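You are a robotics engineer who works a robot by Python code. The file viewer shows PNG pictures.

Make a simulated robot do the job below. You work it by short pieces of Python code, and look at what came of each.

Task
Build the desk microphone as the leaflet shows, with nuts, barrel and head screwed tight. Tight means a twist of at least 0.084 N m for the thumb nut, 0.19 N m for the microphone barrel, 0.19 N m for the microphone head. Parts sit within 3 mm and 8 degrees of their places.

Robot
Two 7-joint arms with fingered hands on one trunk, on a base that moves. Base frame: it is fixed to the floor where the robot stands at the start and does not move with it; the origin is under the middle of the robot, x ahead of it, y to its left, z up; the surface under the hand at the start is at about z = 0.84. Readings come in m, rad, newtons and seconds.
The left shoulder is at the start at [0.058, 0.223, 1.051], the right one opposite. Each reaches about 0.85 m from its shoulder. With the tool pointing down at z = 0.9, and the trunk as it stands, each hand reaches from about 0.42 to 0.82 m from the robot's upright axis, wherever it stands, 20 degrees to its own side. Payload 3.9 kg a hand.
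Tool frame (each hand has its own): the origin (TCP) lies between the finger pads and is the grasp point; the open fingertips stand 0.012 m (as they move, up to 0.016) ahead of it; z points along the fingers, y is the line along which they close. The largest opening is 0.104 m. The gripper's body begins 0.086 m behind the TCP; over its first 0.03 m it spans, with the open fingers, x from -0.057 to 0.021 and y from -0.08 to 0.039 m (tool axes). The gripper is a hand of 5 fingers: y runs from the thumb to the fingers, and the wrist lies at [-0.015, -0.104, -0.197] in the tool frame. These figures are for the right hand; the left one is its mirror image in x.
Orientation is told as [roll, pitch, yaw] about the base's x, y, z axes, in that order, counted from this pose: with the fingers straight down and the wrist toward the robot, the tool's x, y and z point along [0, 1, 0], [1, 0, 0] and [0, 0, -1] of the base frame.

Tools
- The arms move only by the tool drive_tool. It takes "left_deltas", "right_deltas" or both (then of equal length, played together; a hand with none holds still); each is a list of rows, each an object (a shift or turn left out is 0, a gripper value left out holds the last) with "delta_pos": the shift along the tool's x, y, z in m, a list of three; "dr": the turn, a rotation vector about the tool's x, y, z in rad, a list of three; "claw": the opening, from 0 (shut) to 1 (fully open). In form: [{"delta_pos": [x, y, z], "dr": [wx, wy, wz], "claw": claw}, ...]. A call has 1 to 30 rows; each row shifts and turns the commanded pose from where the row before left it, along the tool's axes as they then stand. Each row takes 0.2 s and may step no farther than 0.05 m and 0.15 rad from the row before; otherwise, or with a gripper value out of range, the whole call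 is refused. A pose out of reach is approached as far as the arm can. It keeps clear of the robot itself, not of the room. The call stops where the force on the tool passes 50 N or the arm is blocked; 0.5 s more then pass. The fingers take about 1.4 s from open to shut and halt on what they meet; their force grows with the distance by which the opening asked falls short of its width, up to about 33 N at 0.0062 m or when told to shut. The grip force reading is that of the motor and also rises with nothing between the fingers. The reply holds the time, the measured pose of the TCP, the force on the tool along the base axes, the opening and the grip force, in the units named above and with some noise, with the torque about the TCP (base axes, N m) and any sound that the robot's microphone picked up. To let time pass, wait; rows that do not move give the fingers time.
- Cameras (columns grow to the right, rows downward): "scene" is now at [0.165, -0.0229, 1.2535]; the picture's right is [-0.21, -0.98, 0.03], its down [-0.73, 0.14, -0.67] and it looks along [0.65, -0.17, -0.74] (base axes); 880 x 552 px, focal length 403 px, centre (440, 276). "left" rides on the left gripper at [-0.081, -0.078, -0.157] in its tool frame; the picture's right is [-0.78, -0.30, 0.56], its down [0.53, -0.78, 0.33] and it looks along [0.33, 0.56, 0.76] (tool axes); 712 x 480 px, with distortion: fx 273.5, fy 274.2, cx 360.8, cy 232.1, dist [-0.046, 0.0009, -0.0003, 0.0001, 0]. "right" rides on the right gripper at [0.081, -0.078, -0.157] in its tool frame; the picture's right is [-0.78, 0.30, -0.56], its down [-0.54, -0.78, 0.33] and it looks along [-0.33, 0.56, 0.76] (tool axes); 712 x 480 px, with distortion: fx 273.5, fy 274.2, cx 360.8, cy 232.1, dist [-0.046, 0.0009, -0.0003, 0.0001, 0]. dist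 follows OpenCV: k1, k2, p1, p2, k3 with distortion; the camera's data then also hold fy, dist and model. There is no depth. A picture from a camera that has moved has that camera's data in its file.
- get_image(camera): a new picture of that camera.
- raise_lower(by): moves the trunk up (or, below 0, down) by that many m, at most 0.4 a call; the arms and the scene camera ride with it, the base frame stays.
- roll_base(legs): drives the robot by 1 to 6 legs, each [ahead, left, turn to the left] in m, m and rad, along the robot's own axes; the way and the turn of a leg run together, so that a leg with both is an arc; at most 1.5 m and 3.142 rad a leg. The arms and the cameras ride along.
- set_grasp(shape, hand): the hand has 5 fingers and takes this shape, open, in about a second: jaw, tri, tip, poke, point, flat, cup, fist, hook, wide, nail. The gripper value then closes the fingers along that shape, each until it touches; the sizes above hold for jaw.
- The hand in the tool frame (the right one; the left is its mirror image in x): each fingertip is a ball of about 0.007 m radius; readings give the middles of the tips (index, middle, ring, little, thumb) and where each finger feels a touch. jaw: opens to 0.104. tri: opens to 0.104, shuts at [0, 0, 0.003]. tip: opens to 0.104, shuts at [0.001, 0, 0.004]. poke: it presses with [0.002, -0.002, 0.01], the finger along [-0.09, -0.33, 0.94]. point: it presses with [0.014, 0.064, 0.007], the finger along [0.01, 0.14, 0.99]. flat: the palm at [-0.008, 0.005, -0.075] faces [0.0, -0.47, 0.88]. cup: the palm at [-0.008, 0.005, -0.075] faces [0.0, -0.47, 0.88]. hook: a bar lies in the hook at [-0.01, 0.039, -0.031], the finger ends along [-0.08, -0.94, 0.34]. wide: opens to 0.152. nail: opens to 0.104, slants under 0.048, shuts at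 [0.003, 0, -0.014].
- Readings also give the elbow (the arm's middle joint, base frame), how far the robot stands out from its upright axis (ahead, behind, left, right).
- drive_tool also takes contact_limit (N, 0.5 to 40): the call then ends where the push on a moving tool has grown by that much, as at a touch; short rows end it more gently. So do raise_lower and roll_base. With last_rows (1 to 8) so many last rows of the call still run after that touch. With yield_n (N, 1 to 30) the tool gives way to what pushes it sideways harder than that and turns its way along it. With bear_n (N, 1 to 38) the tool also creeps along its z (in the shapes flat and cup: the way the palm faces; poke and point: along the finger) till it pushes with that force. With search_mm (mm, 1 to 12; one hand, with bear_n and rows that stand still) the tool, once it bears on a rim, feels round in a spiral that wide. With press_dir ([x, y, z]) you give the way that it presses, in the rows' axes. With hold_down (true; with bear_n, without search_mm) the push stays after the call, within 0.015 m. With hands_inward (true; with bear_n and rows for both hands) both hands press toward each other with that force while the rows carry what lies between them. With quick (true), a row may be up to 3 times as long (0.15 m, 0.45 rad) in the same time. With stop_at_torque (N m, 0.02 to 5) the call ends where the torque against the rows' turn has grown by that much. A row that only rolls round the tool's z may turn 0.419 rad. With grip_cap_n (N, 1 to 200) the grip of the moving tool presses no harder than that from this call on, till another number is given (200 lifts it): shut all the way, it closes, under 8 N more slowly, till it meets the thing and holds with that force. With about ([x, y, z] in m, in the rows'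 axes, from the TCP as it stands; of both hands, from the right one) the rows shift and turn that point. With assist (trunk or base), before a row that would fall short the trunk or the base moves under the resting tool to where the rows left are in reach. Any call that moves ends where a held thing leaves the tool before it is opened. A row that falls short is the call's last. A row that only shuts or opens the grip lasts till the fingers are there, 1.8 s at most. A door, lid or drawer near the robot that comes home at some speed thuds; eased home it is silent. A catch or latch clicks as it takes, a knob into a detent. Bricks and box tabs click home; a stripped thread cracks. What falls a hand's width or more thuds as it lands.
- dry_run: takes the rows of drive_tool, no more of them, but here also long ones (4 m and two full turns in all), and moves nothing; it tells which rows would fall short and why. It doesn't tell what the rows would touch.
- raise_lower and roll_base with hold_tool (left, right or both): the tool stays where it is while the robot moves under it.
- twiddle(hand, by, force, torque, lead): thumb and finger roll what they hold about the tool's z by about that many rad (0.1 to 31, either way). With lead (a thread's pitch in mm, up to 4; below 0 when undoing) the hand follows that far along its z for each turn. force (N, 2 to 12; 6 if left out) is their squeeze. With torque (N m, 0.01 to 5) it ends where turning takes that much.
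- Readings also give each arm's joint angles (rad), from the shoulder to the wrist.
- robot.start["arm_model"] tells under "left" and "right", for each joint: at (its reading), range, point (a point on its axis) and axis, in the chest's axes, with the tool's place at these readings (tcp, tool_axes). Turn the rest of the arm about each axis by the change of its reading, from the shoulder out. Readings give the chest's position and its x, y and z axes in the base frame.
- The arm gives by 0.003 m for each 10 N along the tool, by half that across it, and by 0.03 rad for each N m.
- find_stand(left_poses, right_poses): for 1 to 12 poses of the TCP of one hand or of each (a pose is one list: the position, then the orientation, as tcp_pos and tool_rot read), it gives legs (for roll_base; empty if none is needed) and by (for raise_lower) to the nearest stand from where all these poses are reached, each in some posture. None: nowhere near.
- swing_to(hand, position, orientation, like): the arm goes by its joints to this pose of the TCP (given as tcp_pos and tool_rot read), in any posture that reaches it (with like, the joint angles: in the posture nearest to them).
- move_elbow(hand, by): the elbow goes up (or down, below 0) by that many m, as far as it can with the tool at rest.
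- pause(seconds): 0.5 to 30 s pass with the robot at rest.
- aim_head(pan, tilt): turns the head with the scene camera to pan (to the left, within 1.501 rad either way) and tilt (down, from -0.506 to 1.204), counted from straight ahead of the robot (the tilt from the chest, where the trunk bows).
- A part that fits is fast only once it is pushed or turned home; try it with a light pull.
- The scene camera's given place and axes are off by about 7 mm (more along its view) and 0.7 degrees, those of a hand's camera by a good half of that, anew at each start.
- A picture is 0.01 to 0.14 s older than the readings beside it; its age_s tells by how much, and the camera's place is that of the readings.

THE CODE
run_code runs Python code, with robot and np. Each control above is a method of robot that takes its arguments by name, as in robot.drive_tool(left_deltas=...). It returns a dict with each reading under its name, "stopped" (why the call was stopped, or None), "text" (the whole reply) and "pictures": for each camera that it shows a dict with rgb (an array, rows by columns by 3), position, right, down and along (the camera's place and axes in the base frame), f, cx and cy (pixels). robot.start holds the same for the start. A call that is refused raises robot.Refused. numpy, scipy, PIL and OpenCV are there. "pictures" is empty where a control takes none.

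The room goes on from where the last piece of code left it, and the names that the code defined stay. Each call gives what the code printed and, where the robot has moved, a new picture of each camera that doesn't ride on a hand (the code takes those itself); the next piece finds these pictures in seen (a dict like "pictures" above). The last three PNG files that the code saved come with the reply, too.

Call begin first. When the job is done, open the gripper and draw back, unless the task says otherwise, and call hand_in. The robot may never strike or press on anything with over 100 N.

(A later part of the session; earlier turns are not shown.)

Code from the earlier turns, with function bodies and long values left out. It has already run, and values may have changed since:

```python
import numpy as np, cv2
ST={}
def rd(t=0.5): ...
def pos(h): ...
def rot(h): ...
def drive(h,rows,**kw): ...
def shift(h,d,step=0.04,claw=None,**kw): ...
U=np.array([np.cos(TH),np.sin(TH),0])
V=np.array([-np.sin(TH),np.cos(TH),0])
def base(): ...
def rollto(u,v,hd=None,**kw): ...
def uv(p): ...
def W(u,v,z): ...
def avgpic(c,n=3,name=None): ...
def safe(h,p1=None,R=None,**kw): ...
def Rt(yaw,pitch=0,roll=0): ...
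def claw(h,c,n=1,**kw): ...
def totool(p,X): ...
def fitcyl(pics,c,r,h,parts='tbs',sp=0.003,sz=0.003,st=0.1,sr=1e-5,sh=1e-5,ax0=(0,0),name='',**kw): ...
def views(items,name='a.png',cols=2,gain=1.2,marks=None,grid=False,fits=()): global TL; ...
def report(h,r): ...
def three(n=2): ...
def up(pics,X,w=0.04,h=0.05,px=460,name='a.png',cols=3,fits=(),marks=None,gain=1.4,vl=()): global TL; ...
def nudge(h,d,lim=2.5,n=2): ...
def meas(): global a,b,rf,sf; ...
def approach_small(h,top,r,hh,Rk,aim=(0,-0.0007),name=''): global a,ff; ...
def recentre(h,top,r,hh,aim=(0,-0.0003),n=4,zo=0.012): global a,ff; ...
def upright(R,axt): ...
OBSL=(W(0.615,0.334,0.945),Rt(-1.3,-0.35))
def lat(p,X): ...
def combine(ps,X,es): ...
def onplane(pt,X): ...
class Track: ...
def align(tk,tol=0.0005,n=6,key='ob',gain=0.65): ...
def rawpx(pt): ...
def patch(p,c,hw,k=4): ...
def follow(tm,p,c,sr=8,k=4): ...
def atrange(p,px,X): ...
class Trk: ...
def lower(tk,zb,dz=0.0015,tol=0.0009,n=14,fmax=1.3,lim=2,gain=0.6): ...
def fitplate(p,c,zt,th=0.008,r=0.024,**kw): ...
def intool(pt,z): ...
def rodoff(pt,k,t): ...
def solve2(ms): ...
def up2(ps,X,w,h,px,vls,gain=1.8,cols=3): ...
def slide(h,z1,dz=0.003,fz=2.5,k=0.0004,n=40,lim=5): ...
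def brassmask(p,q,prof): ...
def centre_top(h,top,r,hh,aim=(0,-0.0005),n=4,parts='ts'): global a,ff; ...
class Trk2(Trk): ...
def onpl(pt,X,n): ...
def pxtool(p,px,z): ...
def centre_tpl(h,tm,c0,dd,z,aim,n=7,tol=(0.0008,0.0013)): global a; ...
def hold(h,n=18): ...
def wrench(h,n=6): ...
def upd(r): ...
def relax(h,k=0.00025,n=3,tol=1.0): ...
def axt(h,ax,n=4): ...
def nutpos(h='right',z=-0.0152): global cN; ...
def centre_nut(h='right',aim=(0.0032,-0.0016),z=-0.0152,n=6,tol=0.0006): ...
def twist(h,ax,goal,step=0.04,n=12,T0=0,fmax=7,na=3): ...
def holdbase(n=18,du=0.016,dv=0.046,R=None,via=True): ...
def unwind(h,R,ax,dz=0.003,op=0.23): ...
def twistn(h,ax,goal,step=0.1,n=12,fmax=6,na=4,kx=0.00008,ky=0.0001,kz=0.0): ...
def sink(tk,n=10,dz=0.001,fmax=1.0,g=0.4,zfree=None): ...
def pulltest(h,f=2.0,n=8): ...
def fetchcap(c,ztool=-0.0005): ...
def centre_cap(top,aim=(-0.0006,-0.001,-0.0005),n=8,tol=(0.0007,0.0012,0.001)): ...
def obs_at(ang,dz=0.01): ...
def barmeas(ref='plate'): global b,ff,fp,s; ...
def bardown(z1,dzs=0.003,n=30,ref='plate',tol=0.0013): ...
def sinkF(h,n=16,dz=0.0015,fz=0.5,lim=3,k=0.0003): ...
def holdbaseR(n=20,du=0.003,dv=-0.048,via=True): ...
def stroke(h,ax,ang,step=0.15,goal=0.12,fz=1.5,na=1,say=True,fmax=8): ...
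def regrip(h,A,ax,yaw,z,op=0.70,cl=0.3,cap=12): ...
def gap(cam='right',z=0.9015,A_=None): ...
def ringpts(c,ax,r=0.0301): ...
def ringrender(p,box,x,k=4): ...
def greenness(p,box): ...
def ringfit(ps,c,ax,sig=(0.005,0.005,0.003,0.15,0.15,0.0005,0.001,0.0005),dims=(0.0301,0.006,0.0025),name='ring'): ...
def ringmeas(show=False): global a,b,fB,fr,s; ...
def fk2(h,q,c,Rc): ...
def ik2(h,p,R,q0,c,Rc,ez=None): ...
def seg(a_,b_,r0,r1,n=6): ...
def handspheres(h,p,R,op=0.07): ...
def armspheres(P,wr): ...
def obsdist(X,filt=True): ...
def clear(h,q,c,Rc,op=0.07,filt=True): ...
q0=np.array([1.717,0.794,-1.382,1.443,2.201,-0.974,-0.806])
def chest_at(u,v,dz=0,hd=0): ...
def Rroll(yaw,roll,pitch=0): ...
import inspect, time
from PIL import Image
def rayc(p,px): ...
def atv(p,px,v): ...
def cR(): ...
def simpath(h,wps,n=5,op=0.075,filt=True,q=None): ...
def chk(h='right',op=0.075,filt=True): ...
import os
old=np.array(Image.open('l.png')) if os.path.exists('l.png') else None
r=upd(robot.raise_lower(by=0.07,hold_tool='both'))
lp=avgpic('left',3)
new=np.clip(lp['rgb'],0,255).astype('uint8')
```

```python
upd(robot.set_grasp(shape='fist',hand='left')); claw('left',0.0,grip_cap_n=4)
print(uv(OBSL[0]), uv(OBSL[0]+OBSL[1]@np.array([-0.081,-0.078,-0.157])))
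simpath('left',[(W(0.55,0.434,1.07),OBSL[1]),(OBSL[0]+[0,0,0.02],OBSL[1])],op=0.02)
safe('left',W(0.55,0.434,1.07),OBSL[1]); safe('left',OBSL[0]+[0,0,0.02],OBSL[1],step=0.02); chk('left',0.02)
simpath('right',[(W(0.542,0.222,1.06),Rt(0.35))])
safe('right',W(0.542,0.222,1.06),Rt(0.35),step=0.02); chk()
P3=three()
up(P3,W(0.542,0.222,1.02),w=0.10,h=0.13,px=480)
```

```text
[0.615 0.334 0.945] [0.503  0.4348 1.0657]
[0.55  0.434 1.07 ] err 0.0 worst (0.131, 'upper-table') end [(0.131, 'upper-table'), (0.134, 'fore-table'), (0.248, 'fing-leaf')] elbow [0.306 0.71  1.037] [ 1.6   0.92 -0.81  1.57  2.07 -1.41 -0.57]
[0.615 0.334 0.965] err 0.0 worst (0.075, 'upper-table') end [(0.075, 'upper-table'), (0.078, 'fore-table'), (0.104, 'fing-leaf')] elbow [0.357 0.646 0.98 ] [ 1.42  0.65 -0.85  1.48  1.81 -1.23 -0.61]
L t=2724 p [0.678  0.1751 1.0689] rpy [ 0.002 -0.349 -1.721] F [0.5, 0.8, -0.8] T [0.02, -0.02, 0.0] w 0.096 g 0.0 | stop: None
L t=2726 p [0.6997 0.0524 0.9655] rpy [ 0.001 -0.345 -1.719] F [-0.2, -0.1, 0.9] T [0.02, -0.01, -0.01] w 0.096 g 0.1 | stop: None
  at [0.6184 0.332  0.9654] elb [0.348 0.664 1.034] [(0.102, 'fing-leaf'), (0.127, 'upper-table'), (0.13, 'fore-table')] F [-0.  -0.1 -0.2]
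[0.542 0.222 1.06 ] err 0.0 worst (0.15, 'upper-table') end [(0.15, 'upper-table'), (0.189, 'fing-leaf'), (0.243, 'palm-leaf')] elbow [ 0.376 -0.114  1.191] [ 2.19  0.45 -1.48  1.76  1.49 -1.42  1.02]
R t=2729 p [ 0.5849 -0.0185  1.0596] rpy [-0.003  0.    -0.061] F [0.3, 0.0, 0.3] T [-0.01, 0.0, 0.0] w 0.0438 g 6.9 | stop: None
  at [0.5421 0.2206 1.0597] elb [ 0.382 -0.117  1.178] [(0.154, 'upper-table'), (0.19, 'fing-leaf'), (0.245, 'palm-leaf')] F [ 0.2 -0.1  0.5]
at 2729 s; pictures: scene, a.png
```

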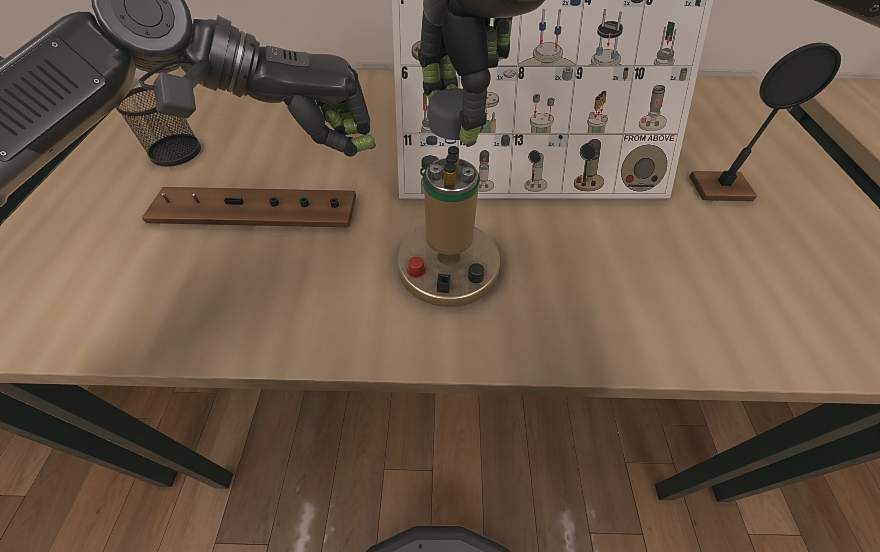

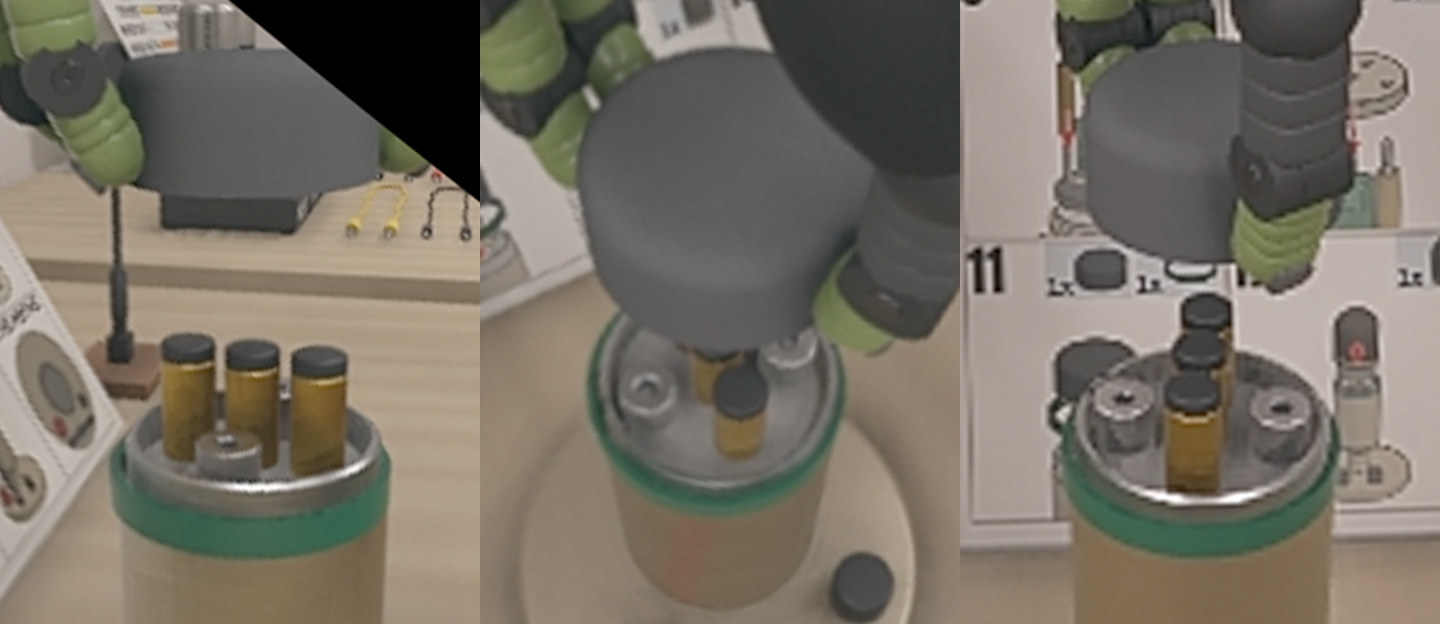

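```python
def fm(P3,top,show=True,X=None,r=0.0258,h=0.0205,parts='bs'):
    out=[]
    fb=fitcyl([P3[0],P3[2]],W(0.542,0.222,0.981),0.0293,0.078,parts='s',sz=1e-5,st=0.02,sp=0.003,name='barrel')
    ff=fitcyl([P3[0],P3[2]],top,r,h,parts=parts,sz=0.003,st=0.1,sp=0.003,name='foam')
    if show: up(P3,W(0.542,0.222,1.01) if X is None else X,w=0.10,h=0.12,px=480,fits=[fb,ff])
    return fb,ff
shift('right',[0,0,-0.02],step=0.005); rd()
P3=three()
fb,ff=fm(P3,pos('right')+[0,0,0.0065])
print(ff.keys())
```

```text
barrel top [0.539  0.2219 0.981 ] bot [0.5391 0.2219 0.903 ] lean(u,v) deg [-0.1  0. ] r 0.0291 h 0.0780 {'n': [47, 45], 'inl': 90, 'med': 0.07}
foam top [0.5401 0.2213 1.0497] bot [0.5398 0.2207 1.0292] lean(u,v) deg [0.9 1.7] r 0.0258 h 0.0205 {'n': [18, 37], 'inl': 36, 'med': 0.28}
dict_keys(['top', 'ax', 'r', 'h', 'bot', 'pts'])
at 2732 s; pictures: scene, a.png
```

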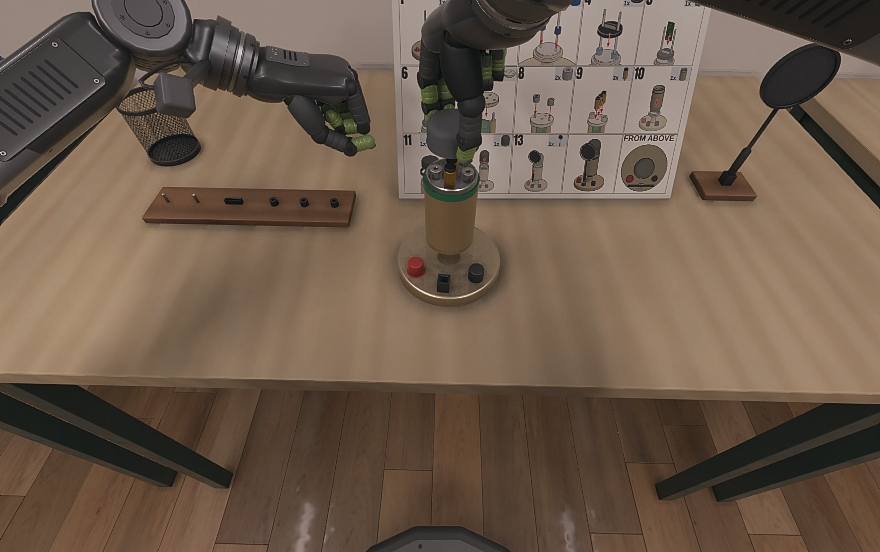

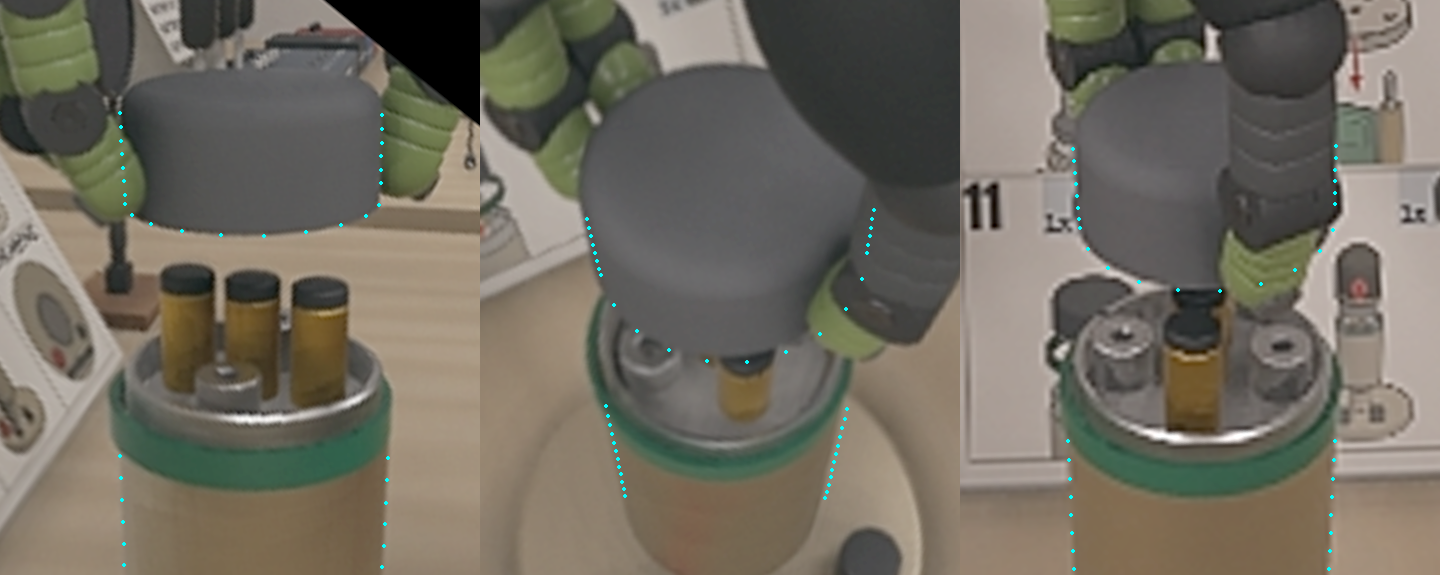

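```python
fo_t=totool if False else None
off=rot('right').T@(ff['top']-pos('right'))
nudge('right',W(-0.0008,0.0010,-0.006)); nudge('right',W(0,0,-0.006))
P3=three(); fb,ff=fm(P3,pos('right')+rot('right')@off)
print(uv(ff['bot']-fb['top']).round(4), uv(np.array(ST['right_mean force'])).round(1))
```

```text
barrel top [0.539  0.2218 0.981 ] bot [0.5391 0.2219 0.903 ] lean(u,v) deg [-0.1 -0.1] r 0.0291 h 0.0780 {'n': [47, 45], 'inl': 92, 'med': 0.07}
foam top [0.5392 0.2225 1.0381] bot [0.539  0.222  1.0176] lean(u,v) deg [0.5 1.4] r 0.0258 h 0.0205 {'n': [20, 41], 'inl': 46, 'med': 0.24}
[0.     0.0002 0.0366] [-0.2  0.2 -0.4]
at 2734 s; pictures: scene, a.png
```

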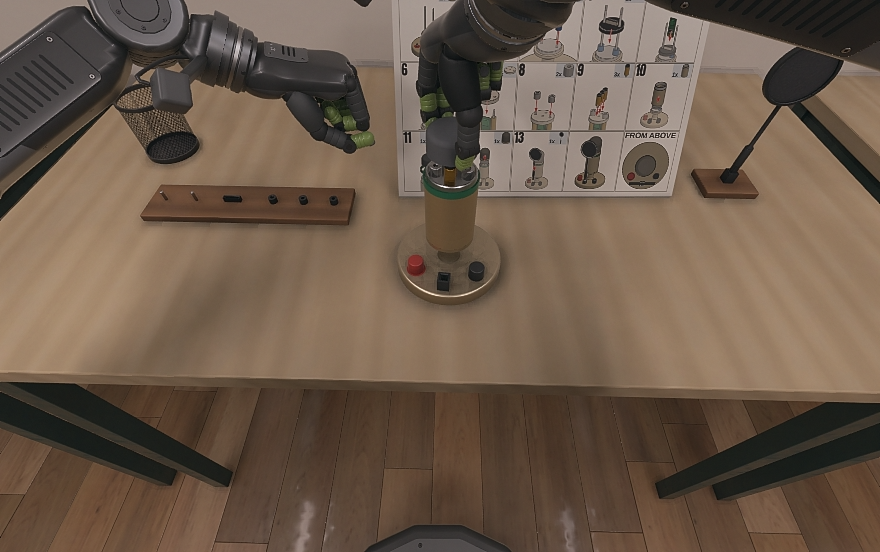

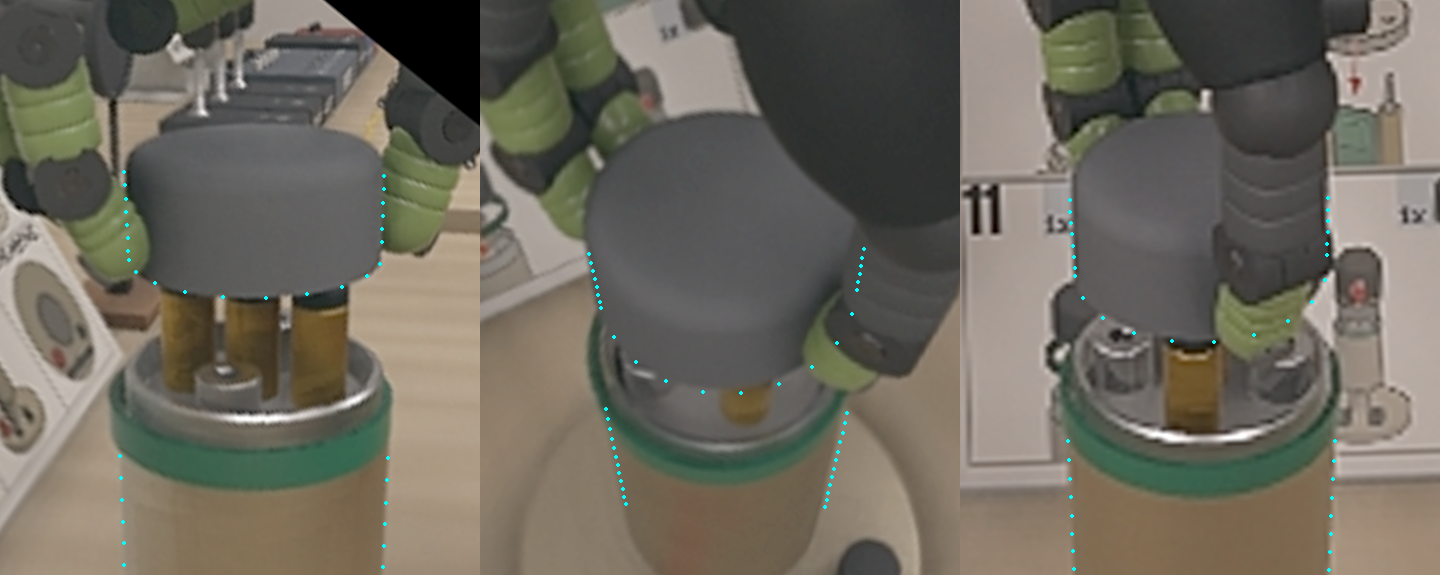

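```python
sinkF('right',n=8,dz=0.0015,fz=0.6,lim=2)
P3=three(); fb,ff=fm(P3,pos('right')+rot('right')@off)
print(uv(ff['bot']-fb['top']).round(4), uv(np.array(ST['right_mean force'])).round(1))
```

```text
[ 541.2  223.7 1027.9] [ 0.3  0.1 -0. ] None
[ 541.6  224.3 1026.5] [-0.   0.5 -0.1] None
[ 541.5  223.5 1024.3] [-0.1 -0.1  0.2] None
[ 542.1  224.7 1023.4] [-0.1  0.4 -0.2] None
[ 541.6  224.4 1021.1] [-0.1  0.4  0.3] None
[ 541.7  223.4 1020.7] [ 0.1 -0.   0. ] None
[ 541.7  223.  1019. ] [ 0.1  0.  -0.1] None
[ 540.8  224.  1016.5] [-0.  -0.2  0.1] None
barrel top [0.539  0.2218 0.981 ] bot [0.5391 0.2219 0.903 ] lean(u,v) deg [-0.1 -0.1] r 0.0291 h 0.0780 {'n': [47, 45], 'inl': 92, 'med': 0.08}
foam top [0.5391 0.222  1.0264] bot [0.5389 0.2211 1.0059] lean(u,v) deg [0.5 2.6] r 0.0258 h 0.0205 {'n': [20, 39], 'inl': 50, 'med': 0.15}
[-0.0001 -0.0007  0.0249] [-0.  -0.2  0.1]
at 2745 s; pictures: scene, a.png
```

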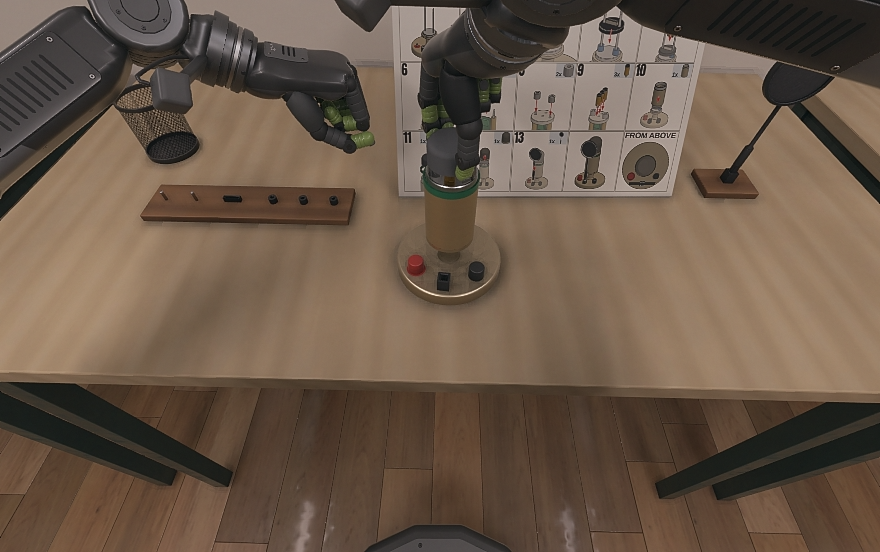

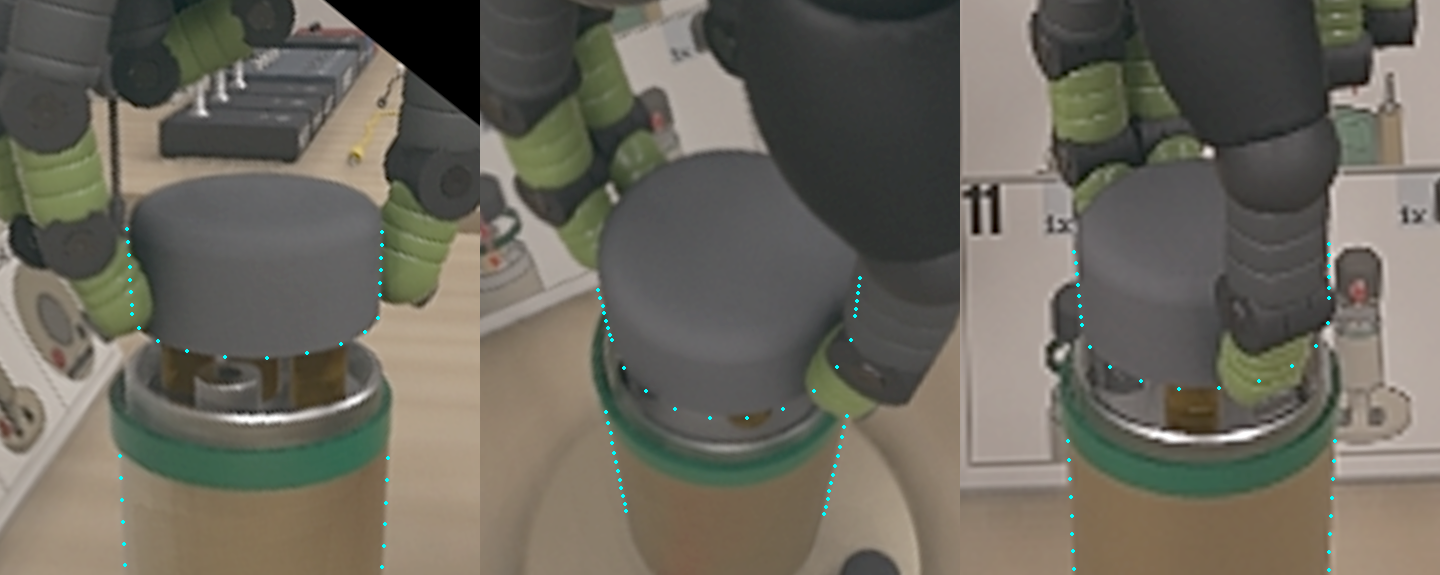

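```python
Rr=rot('right'); ab=Rr.T@(ff['bot']-pos('right'))
drive('right',[{'dr':[float(x) for x in Rr.T@(U*0.015)],'delta_pos':[float(x) for x in Rr.T@W(0,0.0002,0)]}]*2+[{}]*2,about=[float(x) for x in ab],contact_limit=2); rd()
sinkF('right',n=7,dz=0.0012,fz=0.6,lim=2)
P3=three(); fb,ff=fm(P3,pos('right')+rot('right')@off)
print(uv(ff['bot']-fb['top']).round(4), uv(np.array(ST['right_mean force'])).round(1))
```

```text
[ 541.4  224.3 1016.7] [-0.3 -0.1 -0.2] None
[ 541.5  223.5 1014.2] [-0.  -0.   0.3] None
[ 541.4  223.5 1013.4] [-0.  0.  0.] None
[ 542.2  223.7 1012. ] [ 0.  -0.5  1.2] None
barrel top [0.539  0.2218 0.981 ] bot [0.5392 0.2219 0.903 ] lean(u,v) deg [-0.1 -0.1] r 0.0291 h 0.0780 {'n': [47, 45], 'inl': 92, 'med': 0.08}
foam top [0.5398 0.2223 1.0215] bot [0.5396 0.2219 1.0011] lean(u,v) deg [0.7 1.2] r 0.0258 h 0.0205 {'n': [19, 40], 'inl': 36, 'med': 0.31}
[0.0005 0.0001 0.0201] [ 0.  -0.5  1.2]
at 2752 s; pictures: scene, a.png
```

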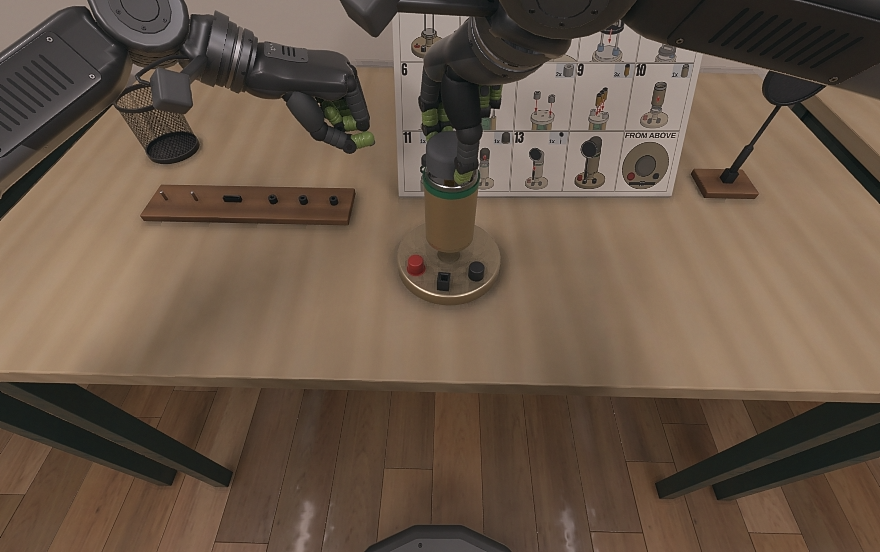

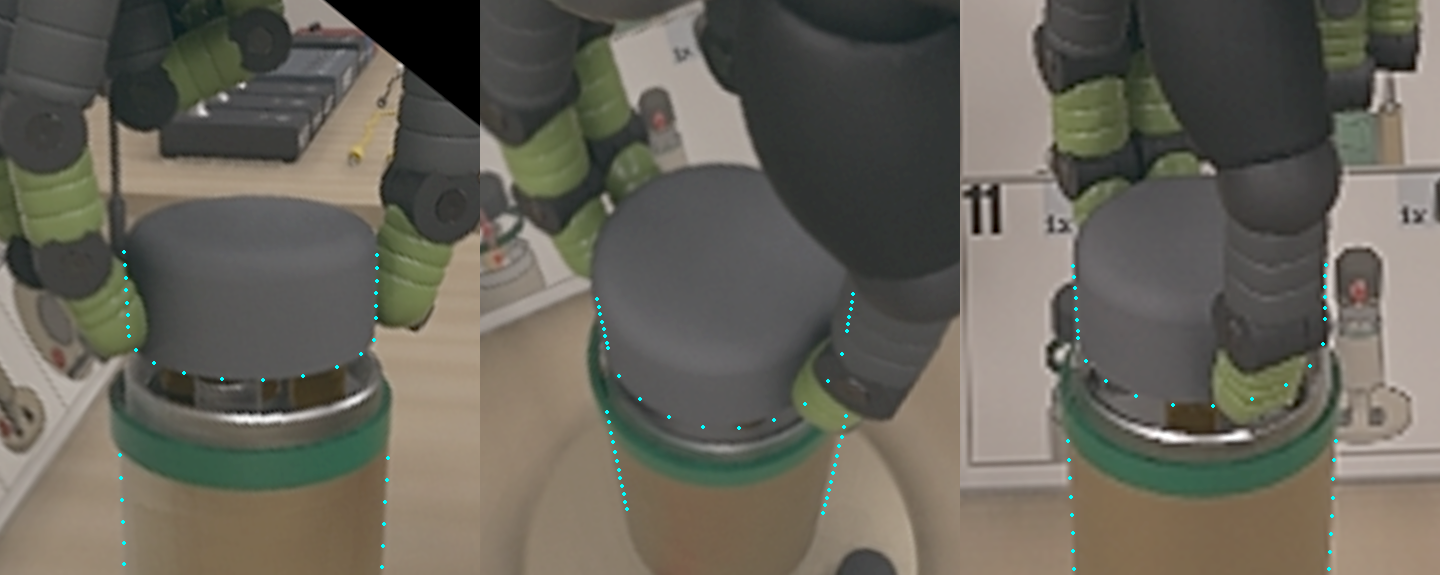

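```python
def cpt(h,n=8):
    F,Tq,sd=wrench(h,n); F=np.array(F); Tq=np.array(Tq)
    return uv(F).round(2),uv(Tq).round(3)
print(cpt('right'))
r=drive('right',[{}]*8,bear_n=3); report('right',r)
F,Tq,sd=wrench('right',10); F=uv(np.array(F)); Tq=uv(np.array(Tq)); print(F.round(2),Tq.round(3),uv(pos('right')))
dz=-0.011
print('contact rel TCP u,v',(-(Tq[1]-dz*F[0])/F[2]).round(4),((Tq[0]+dz*F[1])/F[2]).round(4))
P3=three(); fb,ff=fm(P3,pos('right')+rot('right')@off)
```

```text
(array([ 0.07, -0.19,  0.69]), array([-0.001, -0.016,  0.004]))
None ['stops so far: 1']
at [0.5407 0.224  1.012 ] rpy [ 0.029 -0.009 -0.071] F [0.1 0.6 2.9] w 0.0438 g 7.3
[-0.07 -0.26  2.99] [ 0.004 -0.02  -0.001] [0.5409 0.2243 1.0117]
contact rel TCP u,v 0.0069 0.0025
barrel top [0.5391 0.2217 0.981 ] bot [0.5391 0.2219 0.903 ] lean(u,v) deg [-0.  -0.1] r 0.0291 h 0.0780 {'n': [47, 45], 'inl': 91, 'med': 0.1}
foam top [0.5394 0.2228 1.0213] bot [0.5393 0.2225 1.0008] lean(u,v) deg [0.2 0.6] r 0.0258 h 0.0205 {'n': [20, 37], 'inl': 30, 'med': 0.3}
at 2763 s; pictures: scene, a.png
```

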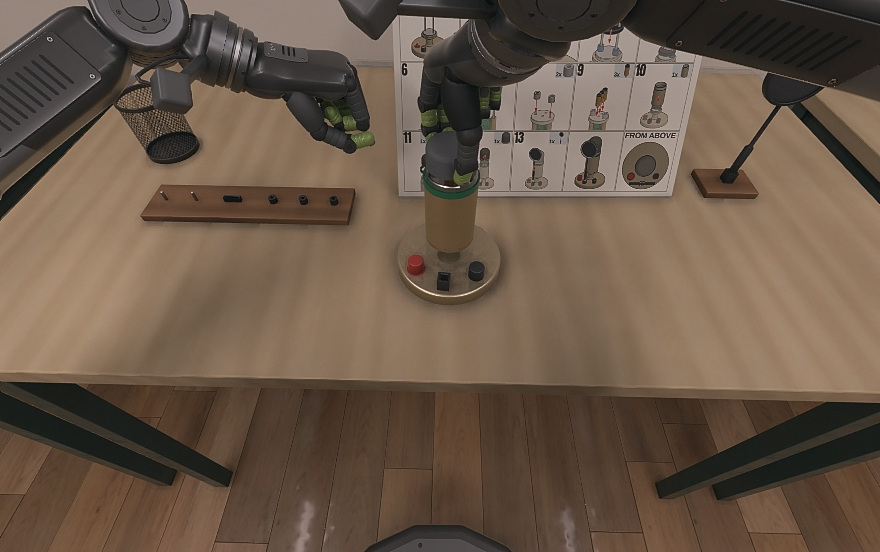

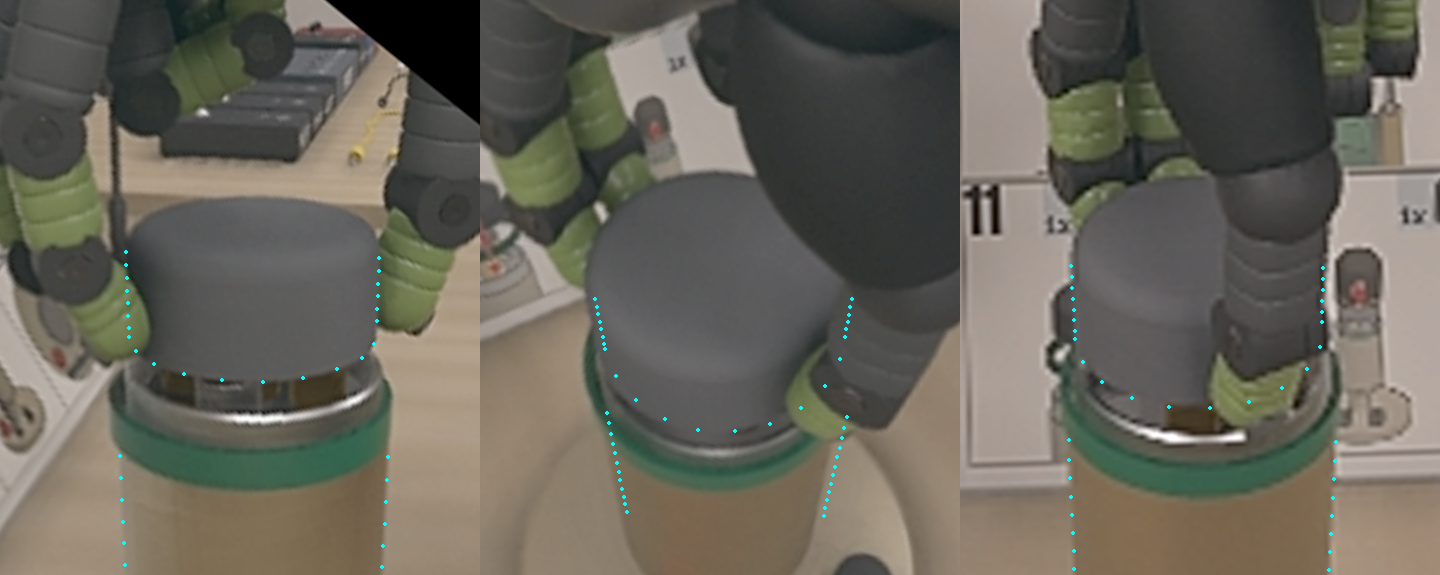

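```python
nudge('right',W(0,-0.0005,0.0005)); print(uv(np.array(ST['right_mean force'])).round(1))
P3=three(); fb,ff=fm(P3,pos('right')+rot('right')@off,show=False)
claw('right',0.0,n=2,grip_cap_n=2); rd(); print(uv(np.array(ST['right_mean force'])).round(1),ST['right_finger_force'],ST['right_grip_width'])
for c in [0.46,0.5,0.56,0.68]:
    claw('right',c); 
rd(); print(uv(np.array(ST['right_mean force'])).round(1),ST['right_touch'],ST['right_grip_width'])
shift('right',[0,0,0.04],step=0.008,contact_limit=2); rd()
P3=three(); fb,ff=fm(P3,ff['top'])
```

```text
[-0.1  0.7  1.7]
barrel top [0.539  0.2218 0.981 ] bot [0.5392 0.2219 0.903 ] lean(u,v) deg [-0.1 -0.1] r 0.0291 h 0.0780 {'n': [47, 45], 'inl': 92, 'med': 0.05}
foam top [0.5396 0.2214 1.0212] bot [0.5394 0.2215 1.0007] lean(u,v) deg [ 0.6 -0.2] r 0.0258 h 0.0205 {'n': [18, 36], 'inl': 40, 'med': 0.21}
[ 0.3 -0.6  2.4] 2.3 0.0449
[0.  0.2 0.3] None 0.0717
barrel top [0.5391 0.2218 0.981 ] bot [0.5391 0.2219 0.903 ] lean(u,v) deg [-0.  -0.1] r 0.0291 h 0.0780 {'n': [47, 45], 'inl': 91, 'med': 0.07}
foam top [0.5396 0.2225 1.0217] bot [0.5395 0.222  1.0012] lean(u,v) deg [0.2 1.3] r 0.0258 h 0.0205 {'n': [45, 40], 'inl': 67, 'med': 0.14}
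at 2772 s; pictures: scene, a.png
```

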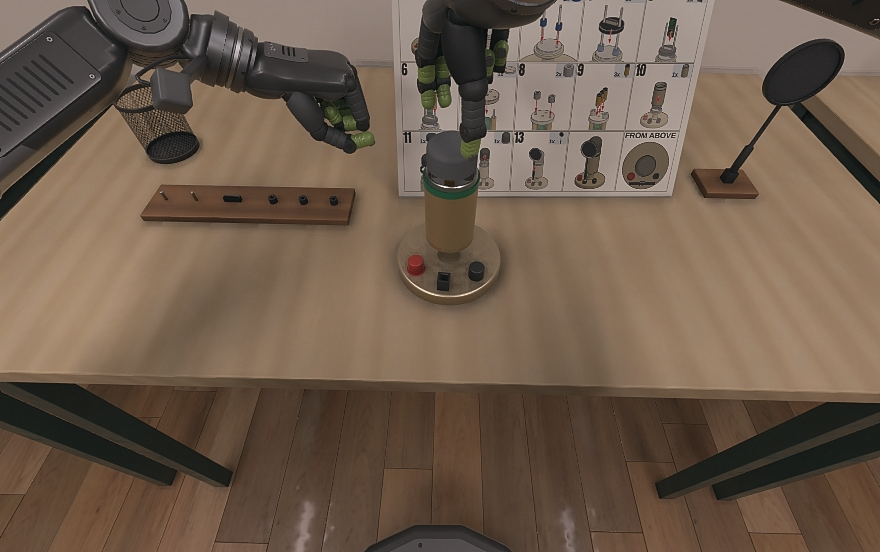

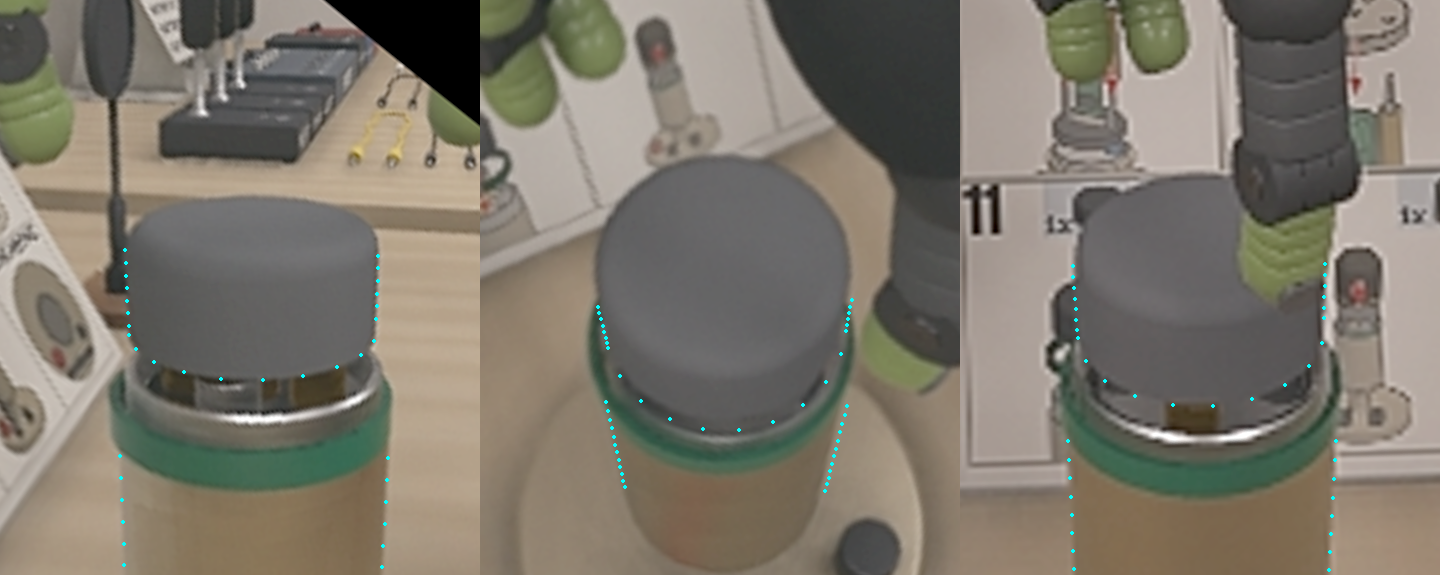

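```python
safe('right',W(0.50,0.12,1.09),Rt(0.35),step=0.02)
# close look at panel 12 with right camera
campos=np.array([0.081,-0.078,-0.157]); cal=np.array([-0.33,0.56,0.76])
X12=W(0.705,0.165,0.882)
best=[]
c,Rc=cR()
for yaw in np.arange(-1.4,0.6,0.2):
  for pit in [0.2,0,-0.2,-0.4]:
    R=Rt(yaw,pit)
    for cu in [0.56,0.59,0.62]:
      for cv in [0.09,0.12,0.15]:
        for cz in [0.98,1.0,1.03]:
          C=W(cu,cv,cz); P=C-R@campos; d=R.T@(X12-C); dist=np.linalg.norm(d); d/=dist
          xx=d@np.array([-0.78,0.30,-0.56])/(d@cal); yy=d@np.array([-0.54,-0.78,0.33])/(d@cal)
          if P[2]<0.865 or abs(xx)>1.05 or abs(yy)>0.65 or xx>-0.1: continue
          S=handspheres('right',P,R,0.02); m=9
          for k,L in S.items():
              for X,r_ in L:
                  m=min(m,obsdist(X,True)['leaf']-r_, np.hypot(np.linalg.norm((X-W(0.54,0.222,0))[:2]),max(0,X[2]-1.03))-0.035-r_)
          if m>0.03: best.append((round(dist,3),round(m,3),round(yaw,1),pit,cu,cv,cz,uv(P).round(3),round(xx,2),round(yy,2)))
best.sort(key=lambda x:x[0])
for b in best[:8]: print(b)
```

```text
R t=2773 p [ 0.5073 -0.0937  1.0875] rpy [ 0.001 -0.007 -0.065] F [0.2, 0.5, 0.5] T [-0.06, 0.0, 0.0] w 0.0717 g 0.0 | stop: None
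(np.float64(0.212), np.float64(0.032), np.float64(-0.2), 0, 0.56, 0.12, 1.03, array([0.62 , 0.025, 0.873]), np.float64(-0.61), np.float64(-0.58))
at 2773 s; pictures: scene
```

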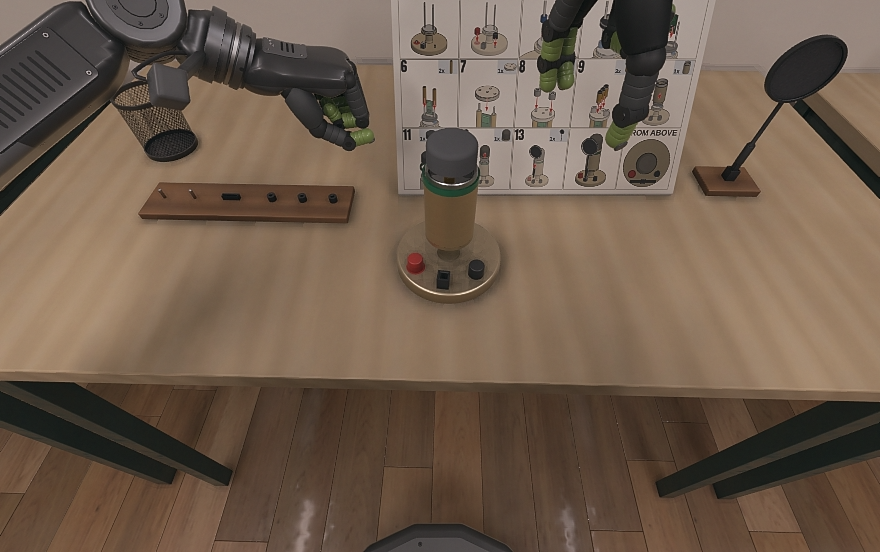

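```python
PL=W(0.605,0.335,0.905)
simpath('left',[(PL,OBSL[1])],op=0.02)
safe('left',PL,OBSL[1],step=0.015,contact_limit=4); chk('left',0.02)
lp=avgpic('left',4); sc=avgpic('scene',4)
print(uv(np.array(lp['position'])))
up([lp],W(0.539,0.222,1.0),w=0.08,h=0.06,px=900,gain=1.8)
up([sc],W(0.705,0.19,0.882),w=0.16,h=0.08,px=1000,name='b.png')
```

```text
[0.605 0.335 0.905] err 0.0 worst (0.037, 'upper-table') end [(0.037, 'upper-table'), (0.04, 'fore-table'), (0.076, 'fing-leaf')] elbow [0.339 0.652 0.942] [ 1.26  0.68 -0.81  1.56  1.76 -1.17 -0.66]
L t=2776 p [0.6848 0.0617 0.9072] rpy [-0.001 -0.347 -1.717] F [0.1, 0.4, 0.1] T [0.01, -0.01, 0.03] w 0.096 g 0.1 | stop: None
  off by 0.0048 m 0.003 rad
  at [0.6005 0.3347 0.9072] elb [0.329 0.68  1.007] [(0.083, 'fing-leaf'), (0.103, 'upper-table'), (0.106, 'fore-table')] F [0.1 0.  0.1]
[0.4873 0.4363 1.0255]
at 2777 s; pictures: scene, a.png, b.png
```

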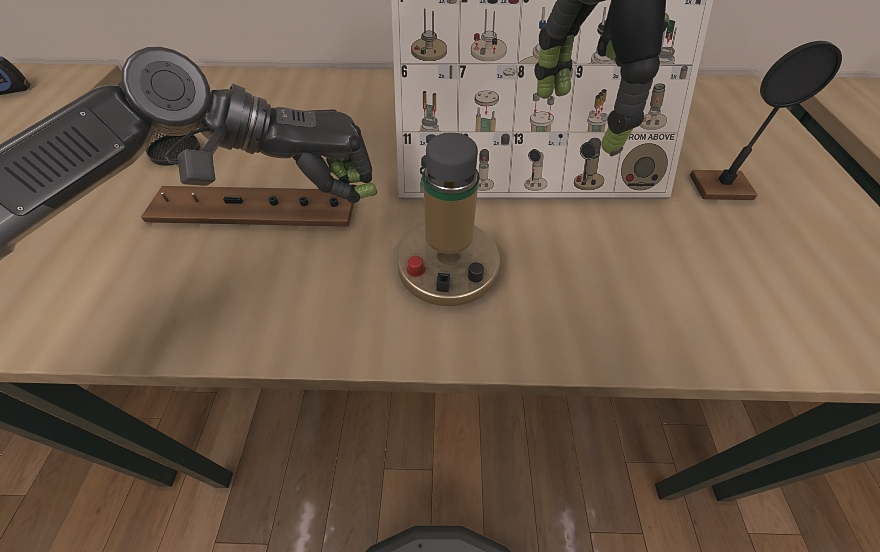

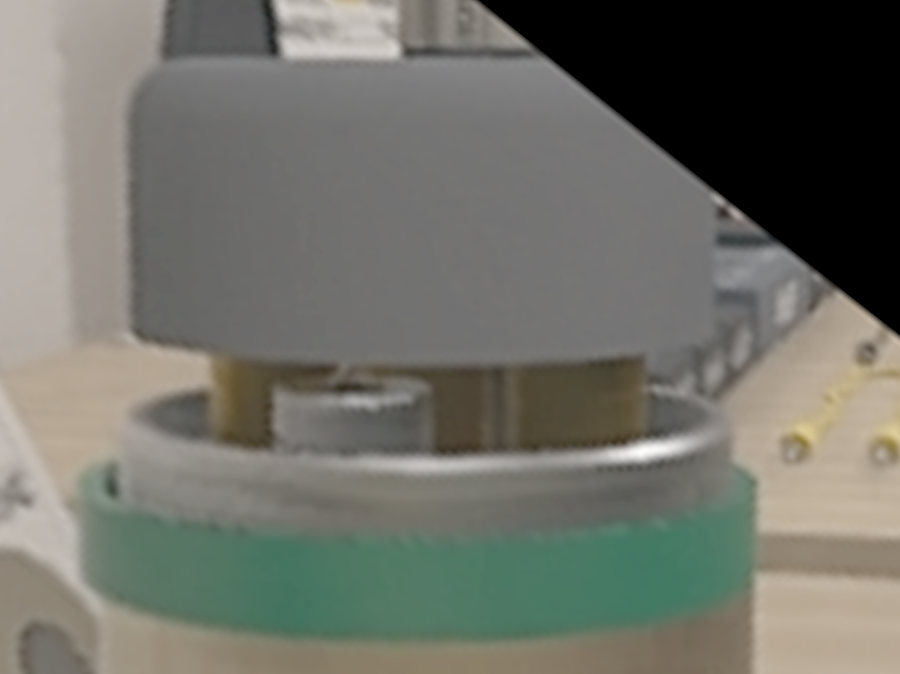

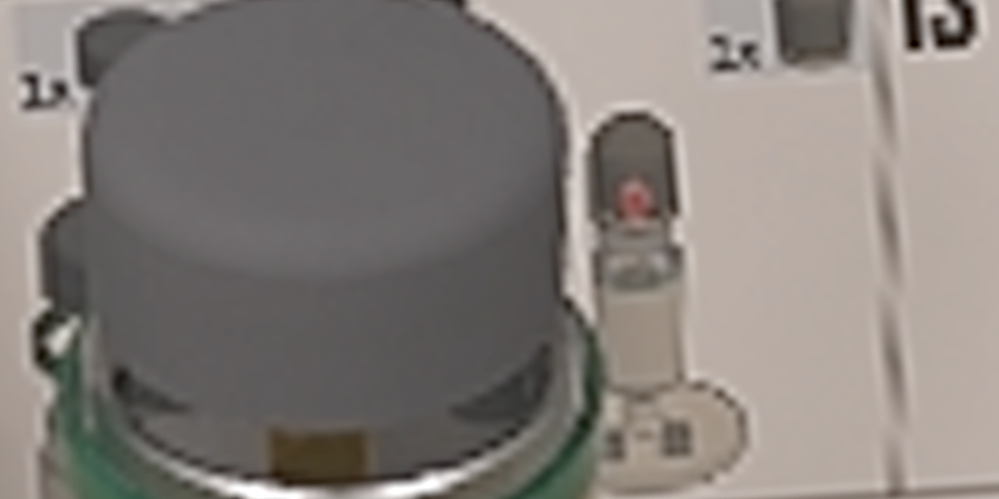

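```python
safe('left',W(0.55,0.45,1.07),OBSL[1],step=0.02)
b=base(); bu,bv=b[:2]@U[:2],b[:2]@V[:2]
safe('left',W(bu+0.30,bv+0.33,1.14),Rt(-1.0,-0.2)); safe('right',W(bu+0.37,bv-0.25,1.12),Rt(0.7,0))
chk('left',0.02); chk()
res=[]; t0=time.time()
hd_=W(0.965,-0.153,0.872)
for u,v,dz in [(0.2,-0.13,-0.07),(0.2,-0.13,-0.04),(0.2,-0.10,-0.07),(0.2,-0.16,-0.07)]:
    c,Rc=chest_at(u,v,dz); sh=fk2('right',q0,c,Rc)[2][1]
    qq=np.array([1.73,0.14,-0.79,0.55,1.6,-1.12,-0.44])
    for yaw in [-0.4,-0.2,0,0.2,0.4,0.6,0.8,1.0,1.2]:
      for roll in [0.2,0.35,0.5,0.65,0.8,0.95]:
        for pit in [0.1,0,-0.1]:
          R=Rroll(yaw,roll,pit); w=hd_+R@np.array([-0.015,-0.104,-0.197])
          if np.linalg.norm(w-sh)>0.625: continue
          q,e=ik2('right',hd_,R,qq,c,Rc)
          if e<0.002: res.append((clear('right',q,c,Rc,0.085),v,dz,yaw,roll,pit,round(np.linalg.norm(w-sh),3),q.round(2)))
res.sort(key=lambda x:-x[0][0][0])
for x in res[:16]: print(x)
print(time.time()-t0,len(res))
```

```text
L t=2780 p [0.6855 0.1905 1.0687] rpy [-0.002 -0.357 -1.715] F [-0.4, -0.4, -0.7] T [-0.01, -0.02, -0.03] w 0.096 g 0.2 | stop: None
L t=2781 p [0.5433 0.3753 1.1397] rpy [ 0.003 -0.198 -1.417] F [-0.6, -0.4, 0.6] T [-0.01, 0.01, -0.05] w 0.096 g 0.1 | stop: None
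R t=2784 p [ 0.3696 -0.1834  1.1228] rpy [-0.003  0.001  0.286] F [-0.2, 0.6, -0.1] T [-0.01, 0.01, 0.01] w 0.0717 g 0.0 | stop: None
  at [0.3434 0.5635 1.1402] elb [0.116 0.777 1.074] [(0.152, 'upper-table'), (0.172, 'fore-table'), (0.352, 'palm-table')] F [-0.3 -0.1 -0.1]
  at [ 0.4123 -0.0174  1.1228] elb [ 0.222 -0.293  1.124] [(0.153, 'upper-table'), (0.222, 'fore-table'), (0.298, 'fing-filter')] F [-0.3 -0.1 -0.1]
([(0.041, 'fing-wall'), (0.046, 'upper-table'), (0.047, 'fore-filter')], -0.13, -0.07, 0.4, 0.5, -0.1, np.float64(0.604), array([ 1.76,  0.2 , -0.98,  0.72,  1.5 , -1.08,  0.11]))
([(0.041, 'fing-wall'), (0.043, 'upper-table'), (0.046, 'fore-table')], -0.13, -0.04, 0.2, 0.65, -0.1, np.float64(0.596), array([ 1.6 ,  0.24, -0.95,  0.8 ,  1.43, -0.93,  0.33]))
([(0.041, 'fing-wall'), (0.041, 'fore-filter'), (0.043, 'upper-table')], -0.1, -0.07, 0.4, 0.5, -0.1, np.float64(0.602), array([ 1.74,  0.26, -0.95,  0.74,  1.51, -1.11,  0.07]))
([(0.041, 'fing-wall'), (0.051, 'palm-wall'), (0.051, 'upper-table')], -0.16, -0.07, 0.4, 0.5, -0.1, np.float64(0.608), array([ 1.78,  0.14, -1.01,  0.68,  1.5 , -1.05,  0.14]))
([(0.04, 'fing-wall'), (0.043, 'cam-leaf'), (0.046, 'fore-filter')], -0.13, -0.07, 0, 0.65, 0.1, np.float64(0.586), array([ 1.77,  0.27, -1.1 ,  0.89,  1.36, -1.06,  0.78]))
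([(0.04, 'upper-table'), (0.041, 'fore-filter'), (0.043, 'fore-table')], -0.13, -0.04, -0.2, 0.8, 0.1, np.float64(0.569), array([ 1.59,  0.32, -1.08,  1.03,  1.17, -0.9 ,  1.12]))
([(0.04, 'fing-wall'), (0.043, 'palm-table'), (0.045, 'upper-table')], -0.13, -0.04, 0, 0.8, 0.1, np.float64(0.595), array([ 1.6 ,  0.25, -0.98,  0.81,  1.41, -0.95,  0.68]))
([(0.04, 'fing-wall'), (0.041, 'fore-filter'), (0.043, 'cam-leaf')], -0.1, -0.07, 0, 0.65, 0.1, np.float64(0.584), array([ 1.75,  0.33, -1.07,  0.91,  1.38, -1.08,  0.74]))
([(0.04, 'fing-wall'), (0.043, 'cam-leaf'), (0.05, 'fore-filter')], -0.16, -0.07, 0, 0.65, 0.1, np.float64(0.59), array([ 1.78,  0.21, -1.13,  0.86,  1.35, -1.04,  0.82]))
([(0.039, 'cam-leaf'), (0.039, 'fore-filter'), (0.044, 'fing-wall')], -0.13, -0.04, 0, 0.65, 0, np.float64(0.584), array([ 1.63,  0.27, -1.07,  0.91,  1.28, -0.93,  0.74]))
([(0.039, 'fing-wall'), (0.04, 'fore-filter'), (0.057, 'palm-wall')], -0.13, -0.04, 0.2, 0.65, 0, np.float64(0.611), array([ 1.66,  0.18, -0.96,  0.65,  1.47, -1.02,  0.3 ]))
([(0.039, 'cam-leaf'), (0.039, 'upper-table'), (0.042, 'fore-table')], -0.16, -0.07, 0, 0.65, 0, np.float64(0.574), array([ 1.74,  0.26, -1.12,  0.99,  1.26, -0.96,  0.87]))
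([(0.039, 'fing-wall'), (0.041, 'upper-table'), (0.044, 'fore-table')], -0.16, -0.07, 0.4, 0.65, -0.1, np.float64(0.615), array([ 1.74,  0.13, -0.89,  0.59,  1.57, -1.07,  0.05]))
([(0.038, 'fing-wall'), (0.038, 'upper-table'), (0.041, 'fore-table')], -0.13, -0.07, 0.2, 0.65, 0, np.float64(0.596), array([ 1.73,  0.24, -0.99,  0.8 ,  1.46, -1.05,  0.43]))
([(0.038, 'fing-wall'), (0.045, 'palm-table'), (0.047, 'upper-table')], -0.13, -0.04, 0.2, 0.8, 0, np.float64(0.613), array([ 1.6 ,  0.17, -0.84,  0.61,  1.53, -1.01,  0.24]))
([(0.038, 'fing-wall'), (0.043, 'upper-table'), (0.046, 'fore-table')], -0.16, -0.07, 0.2, 0.65, 0, np.float64(0.599), array([ 1.75,  0.19, -1.03,  0.77,  1.46, -1.02,  0.46]))
30.801393747329712 318
at 2785 s; pictures: scene
```

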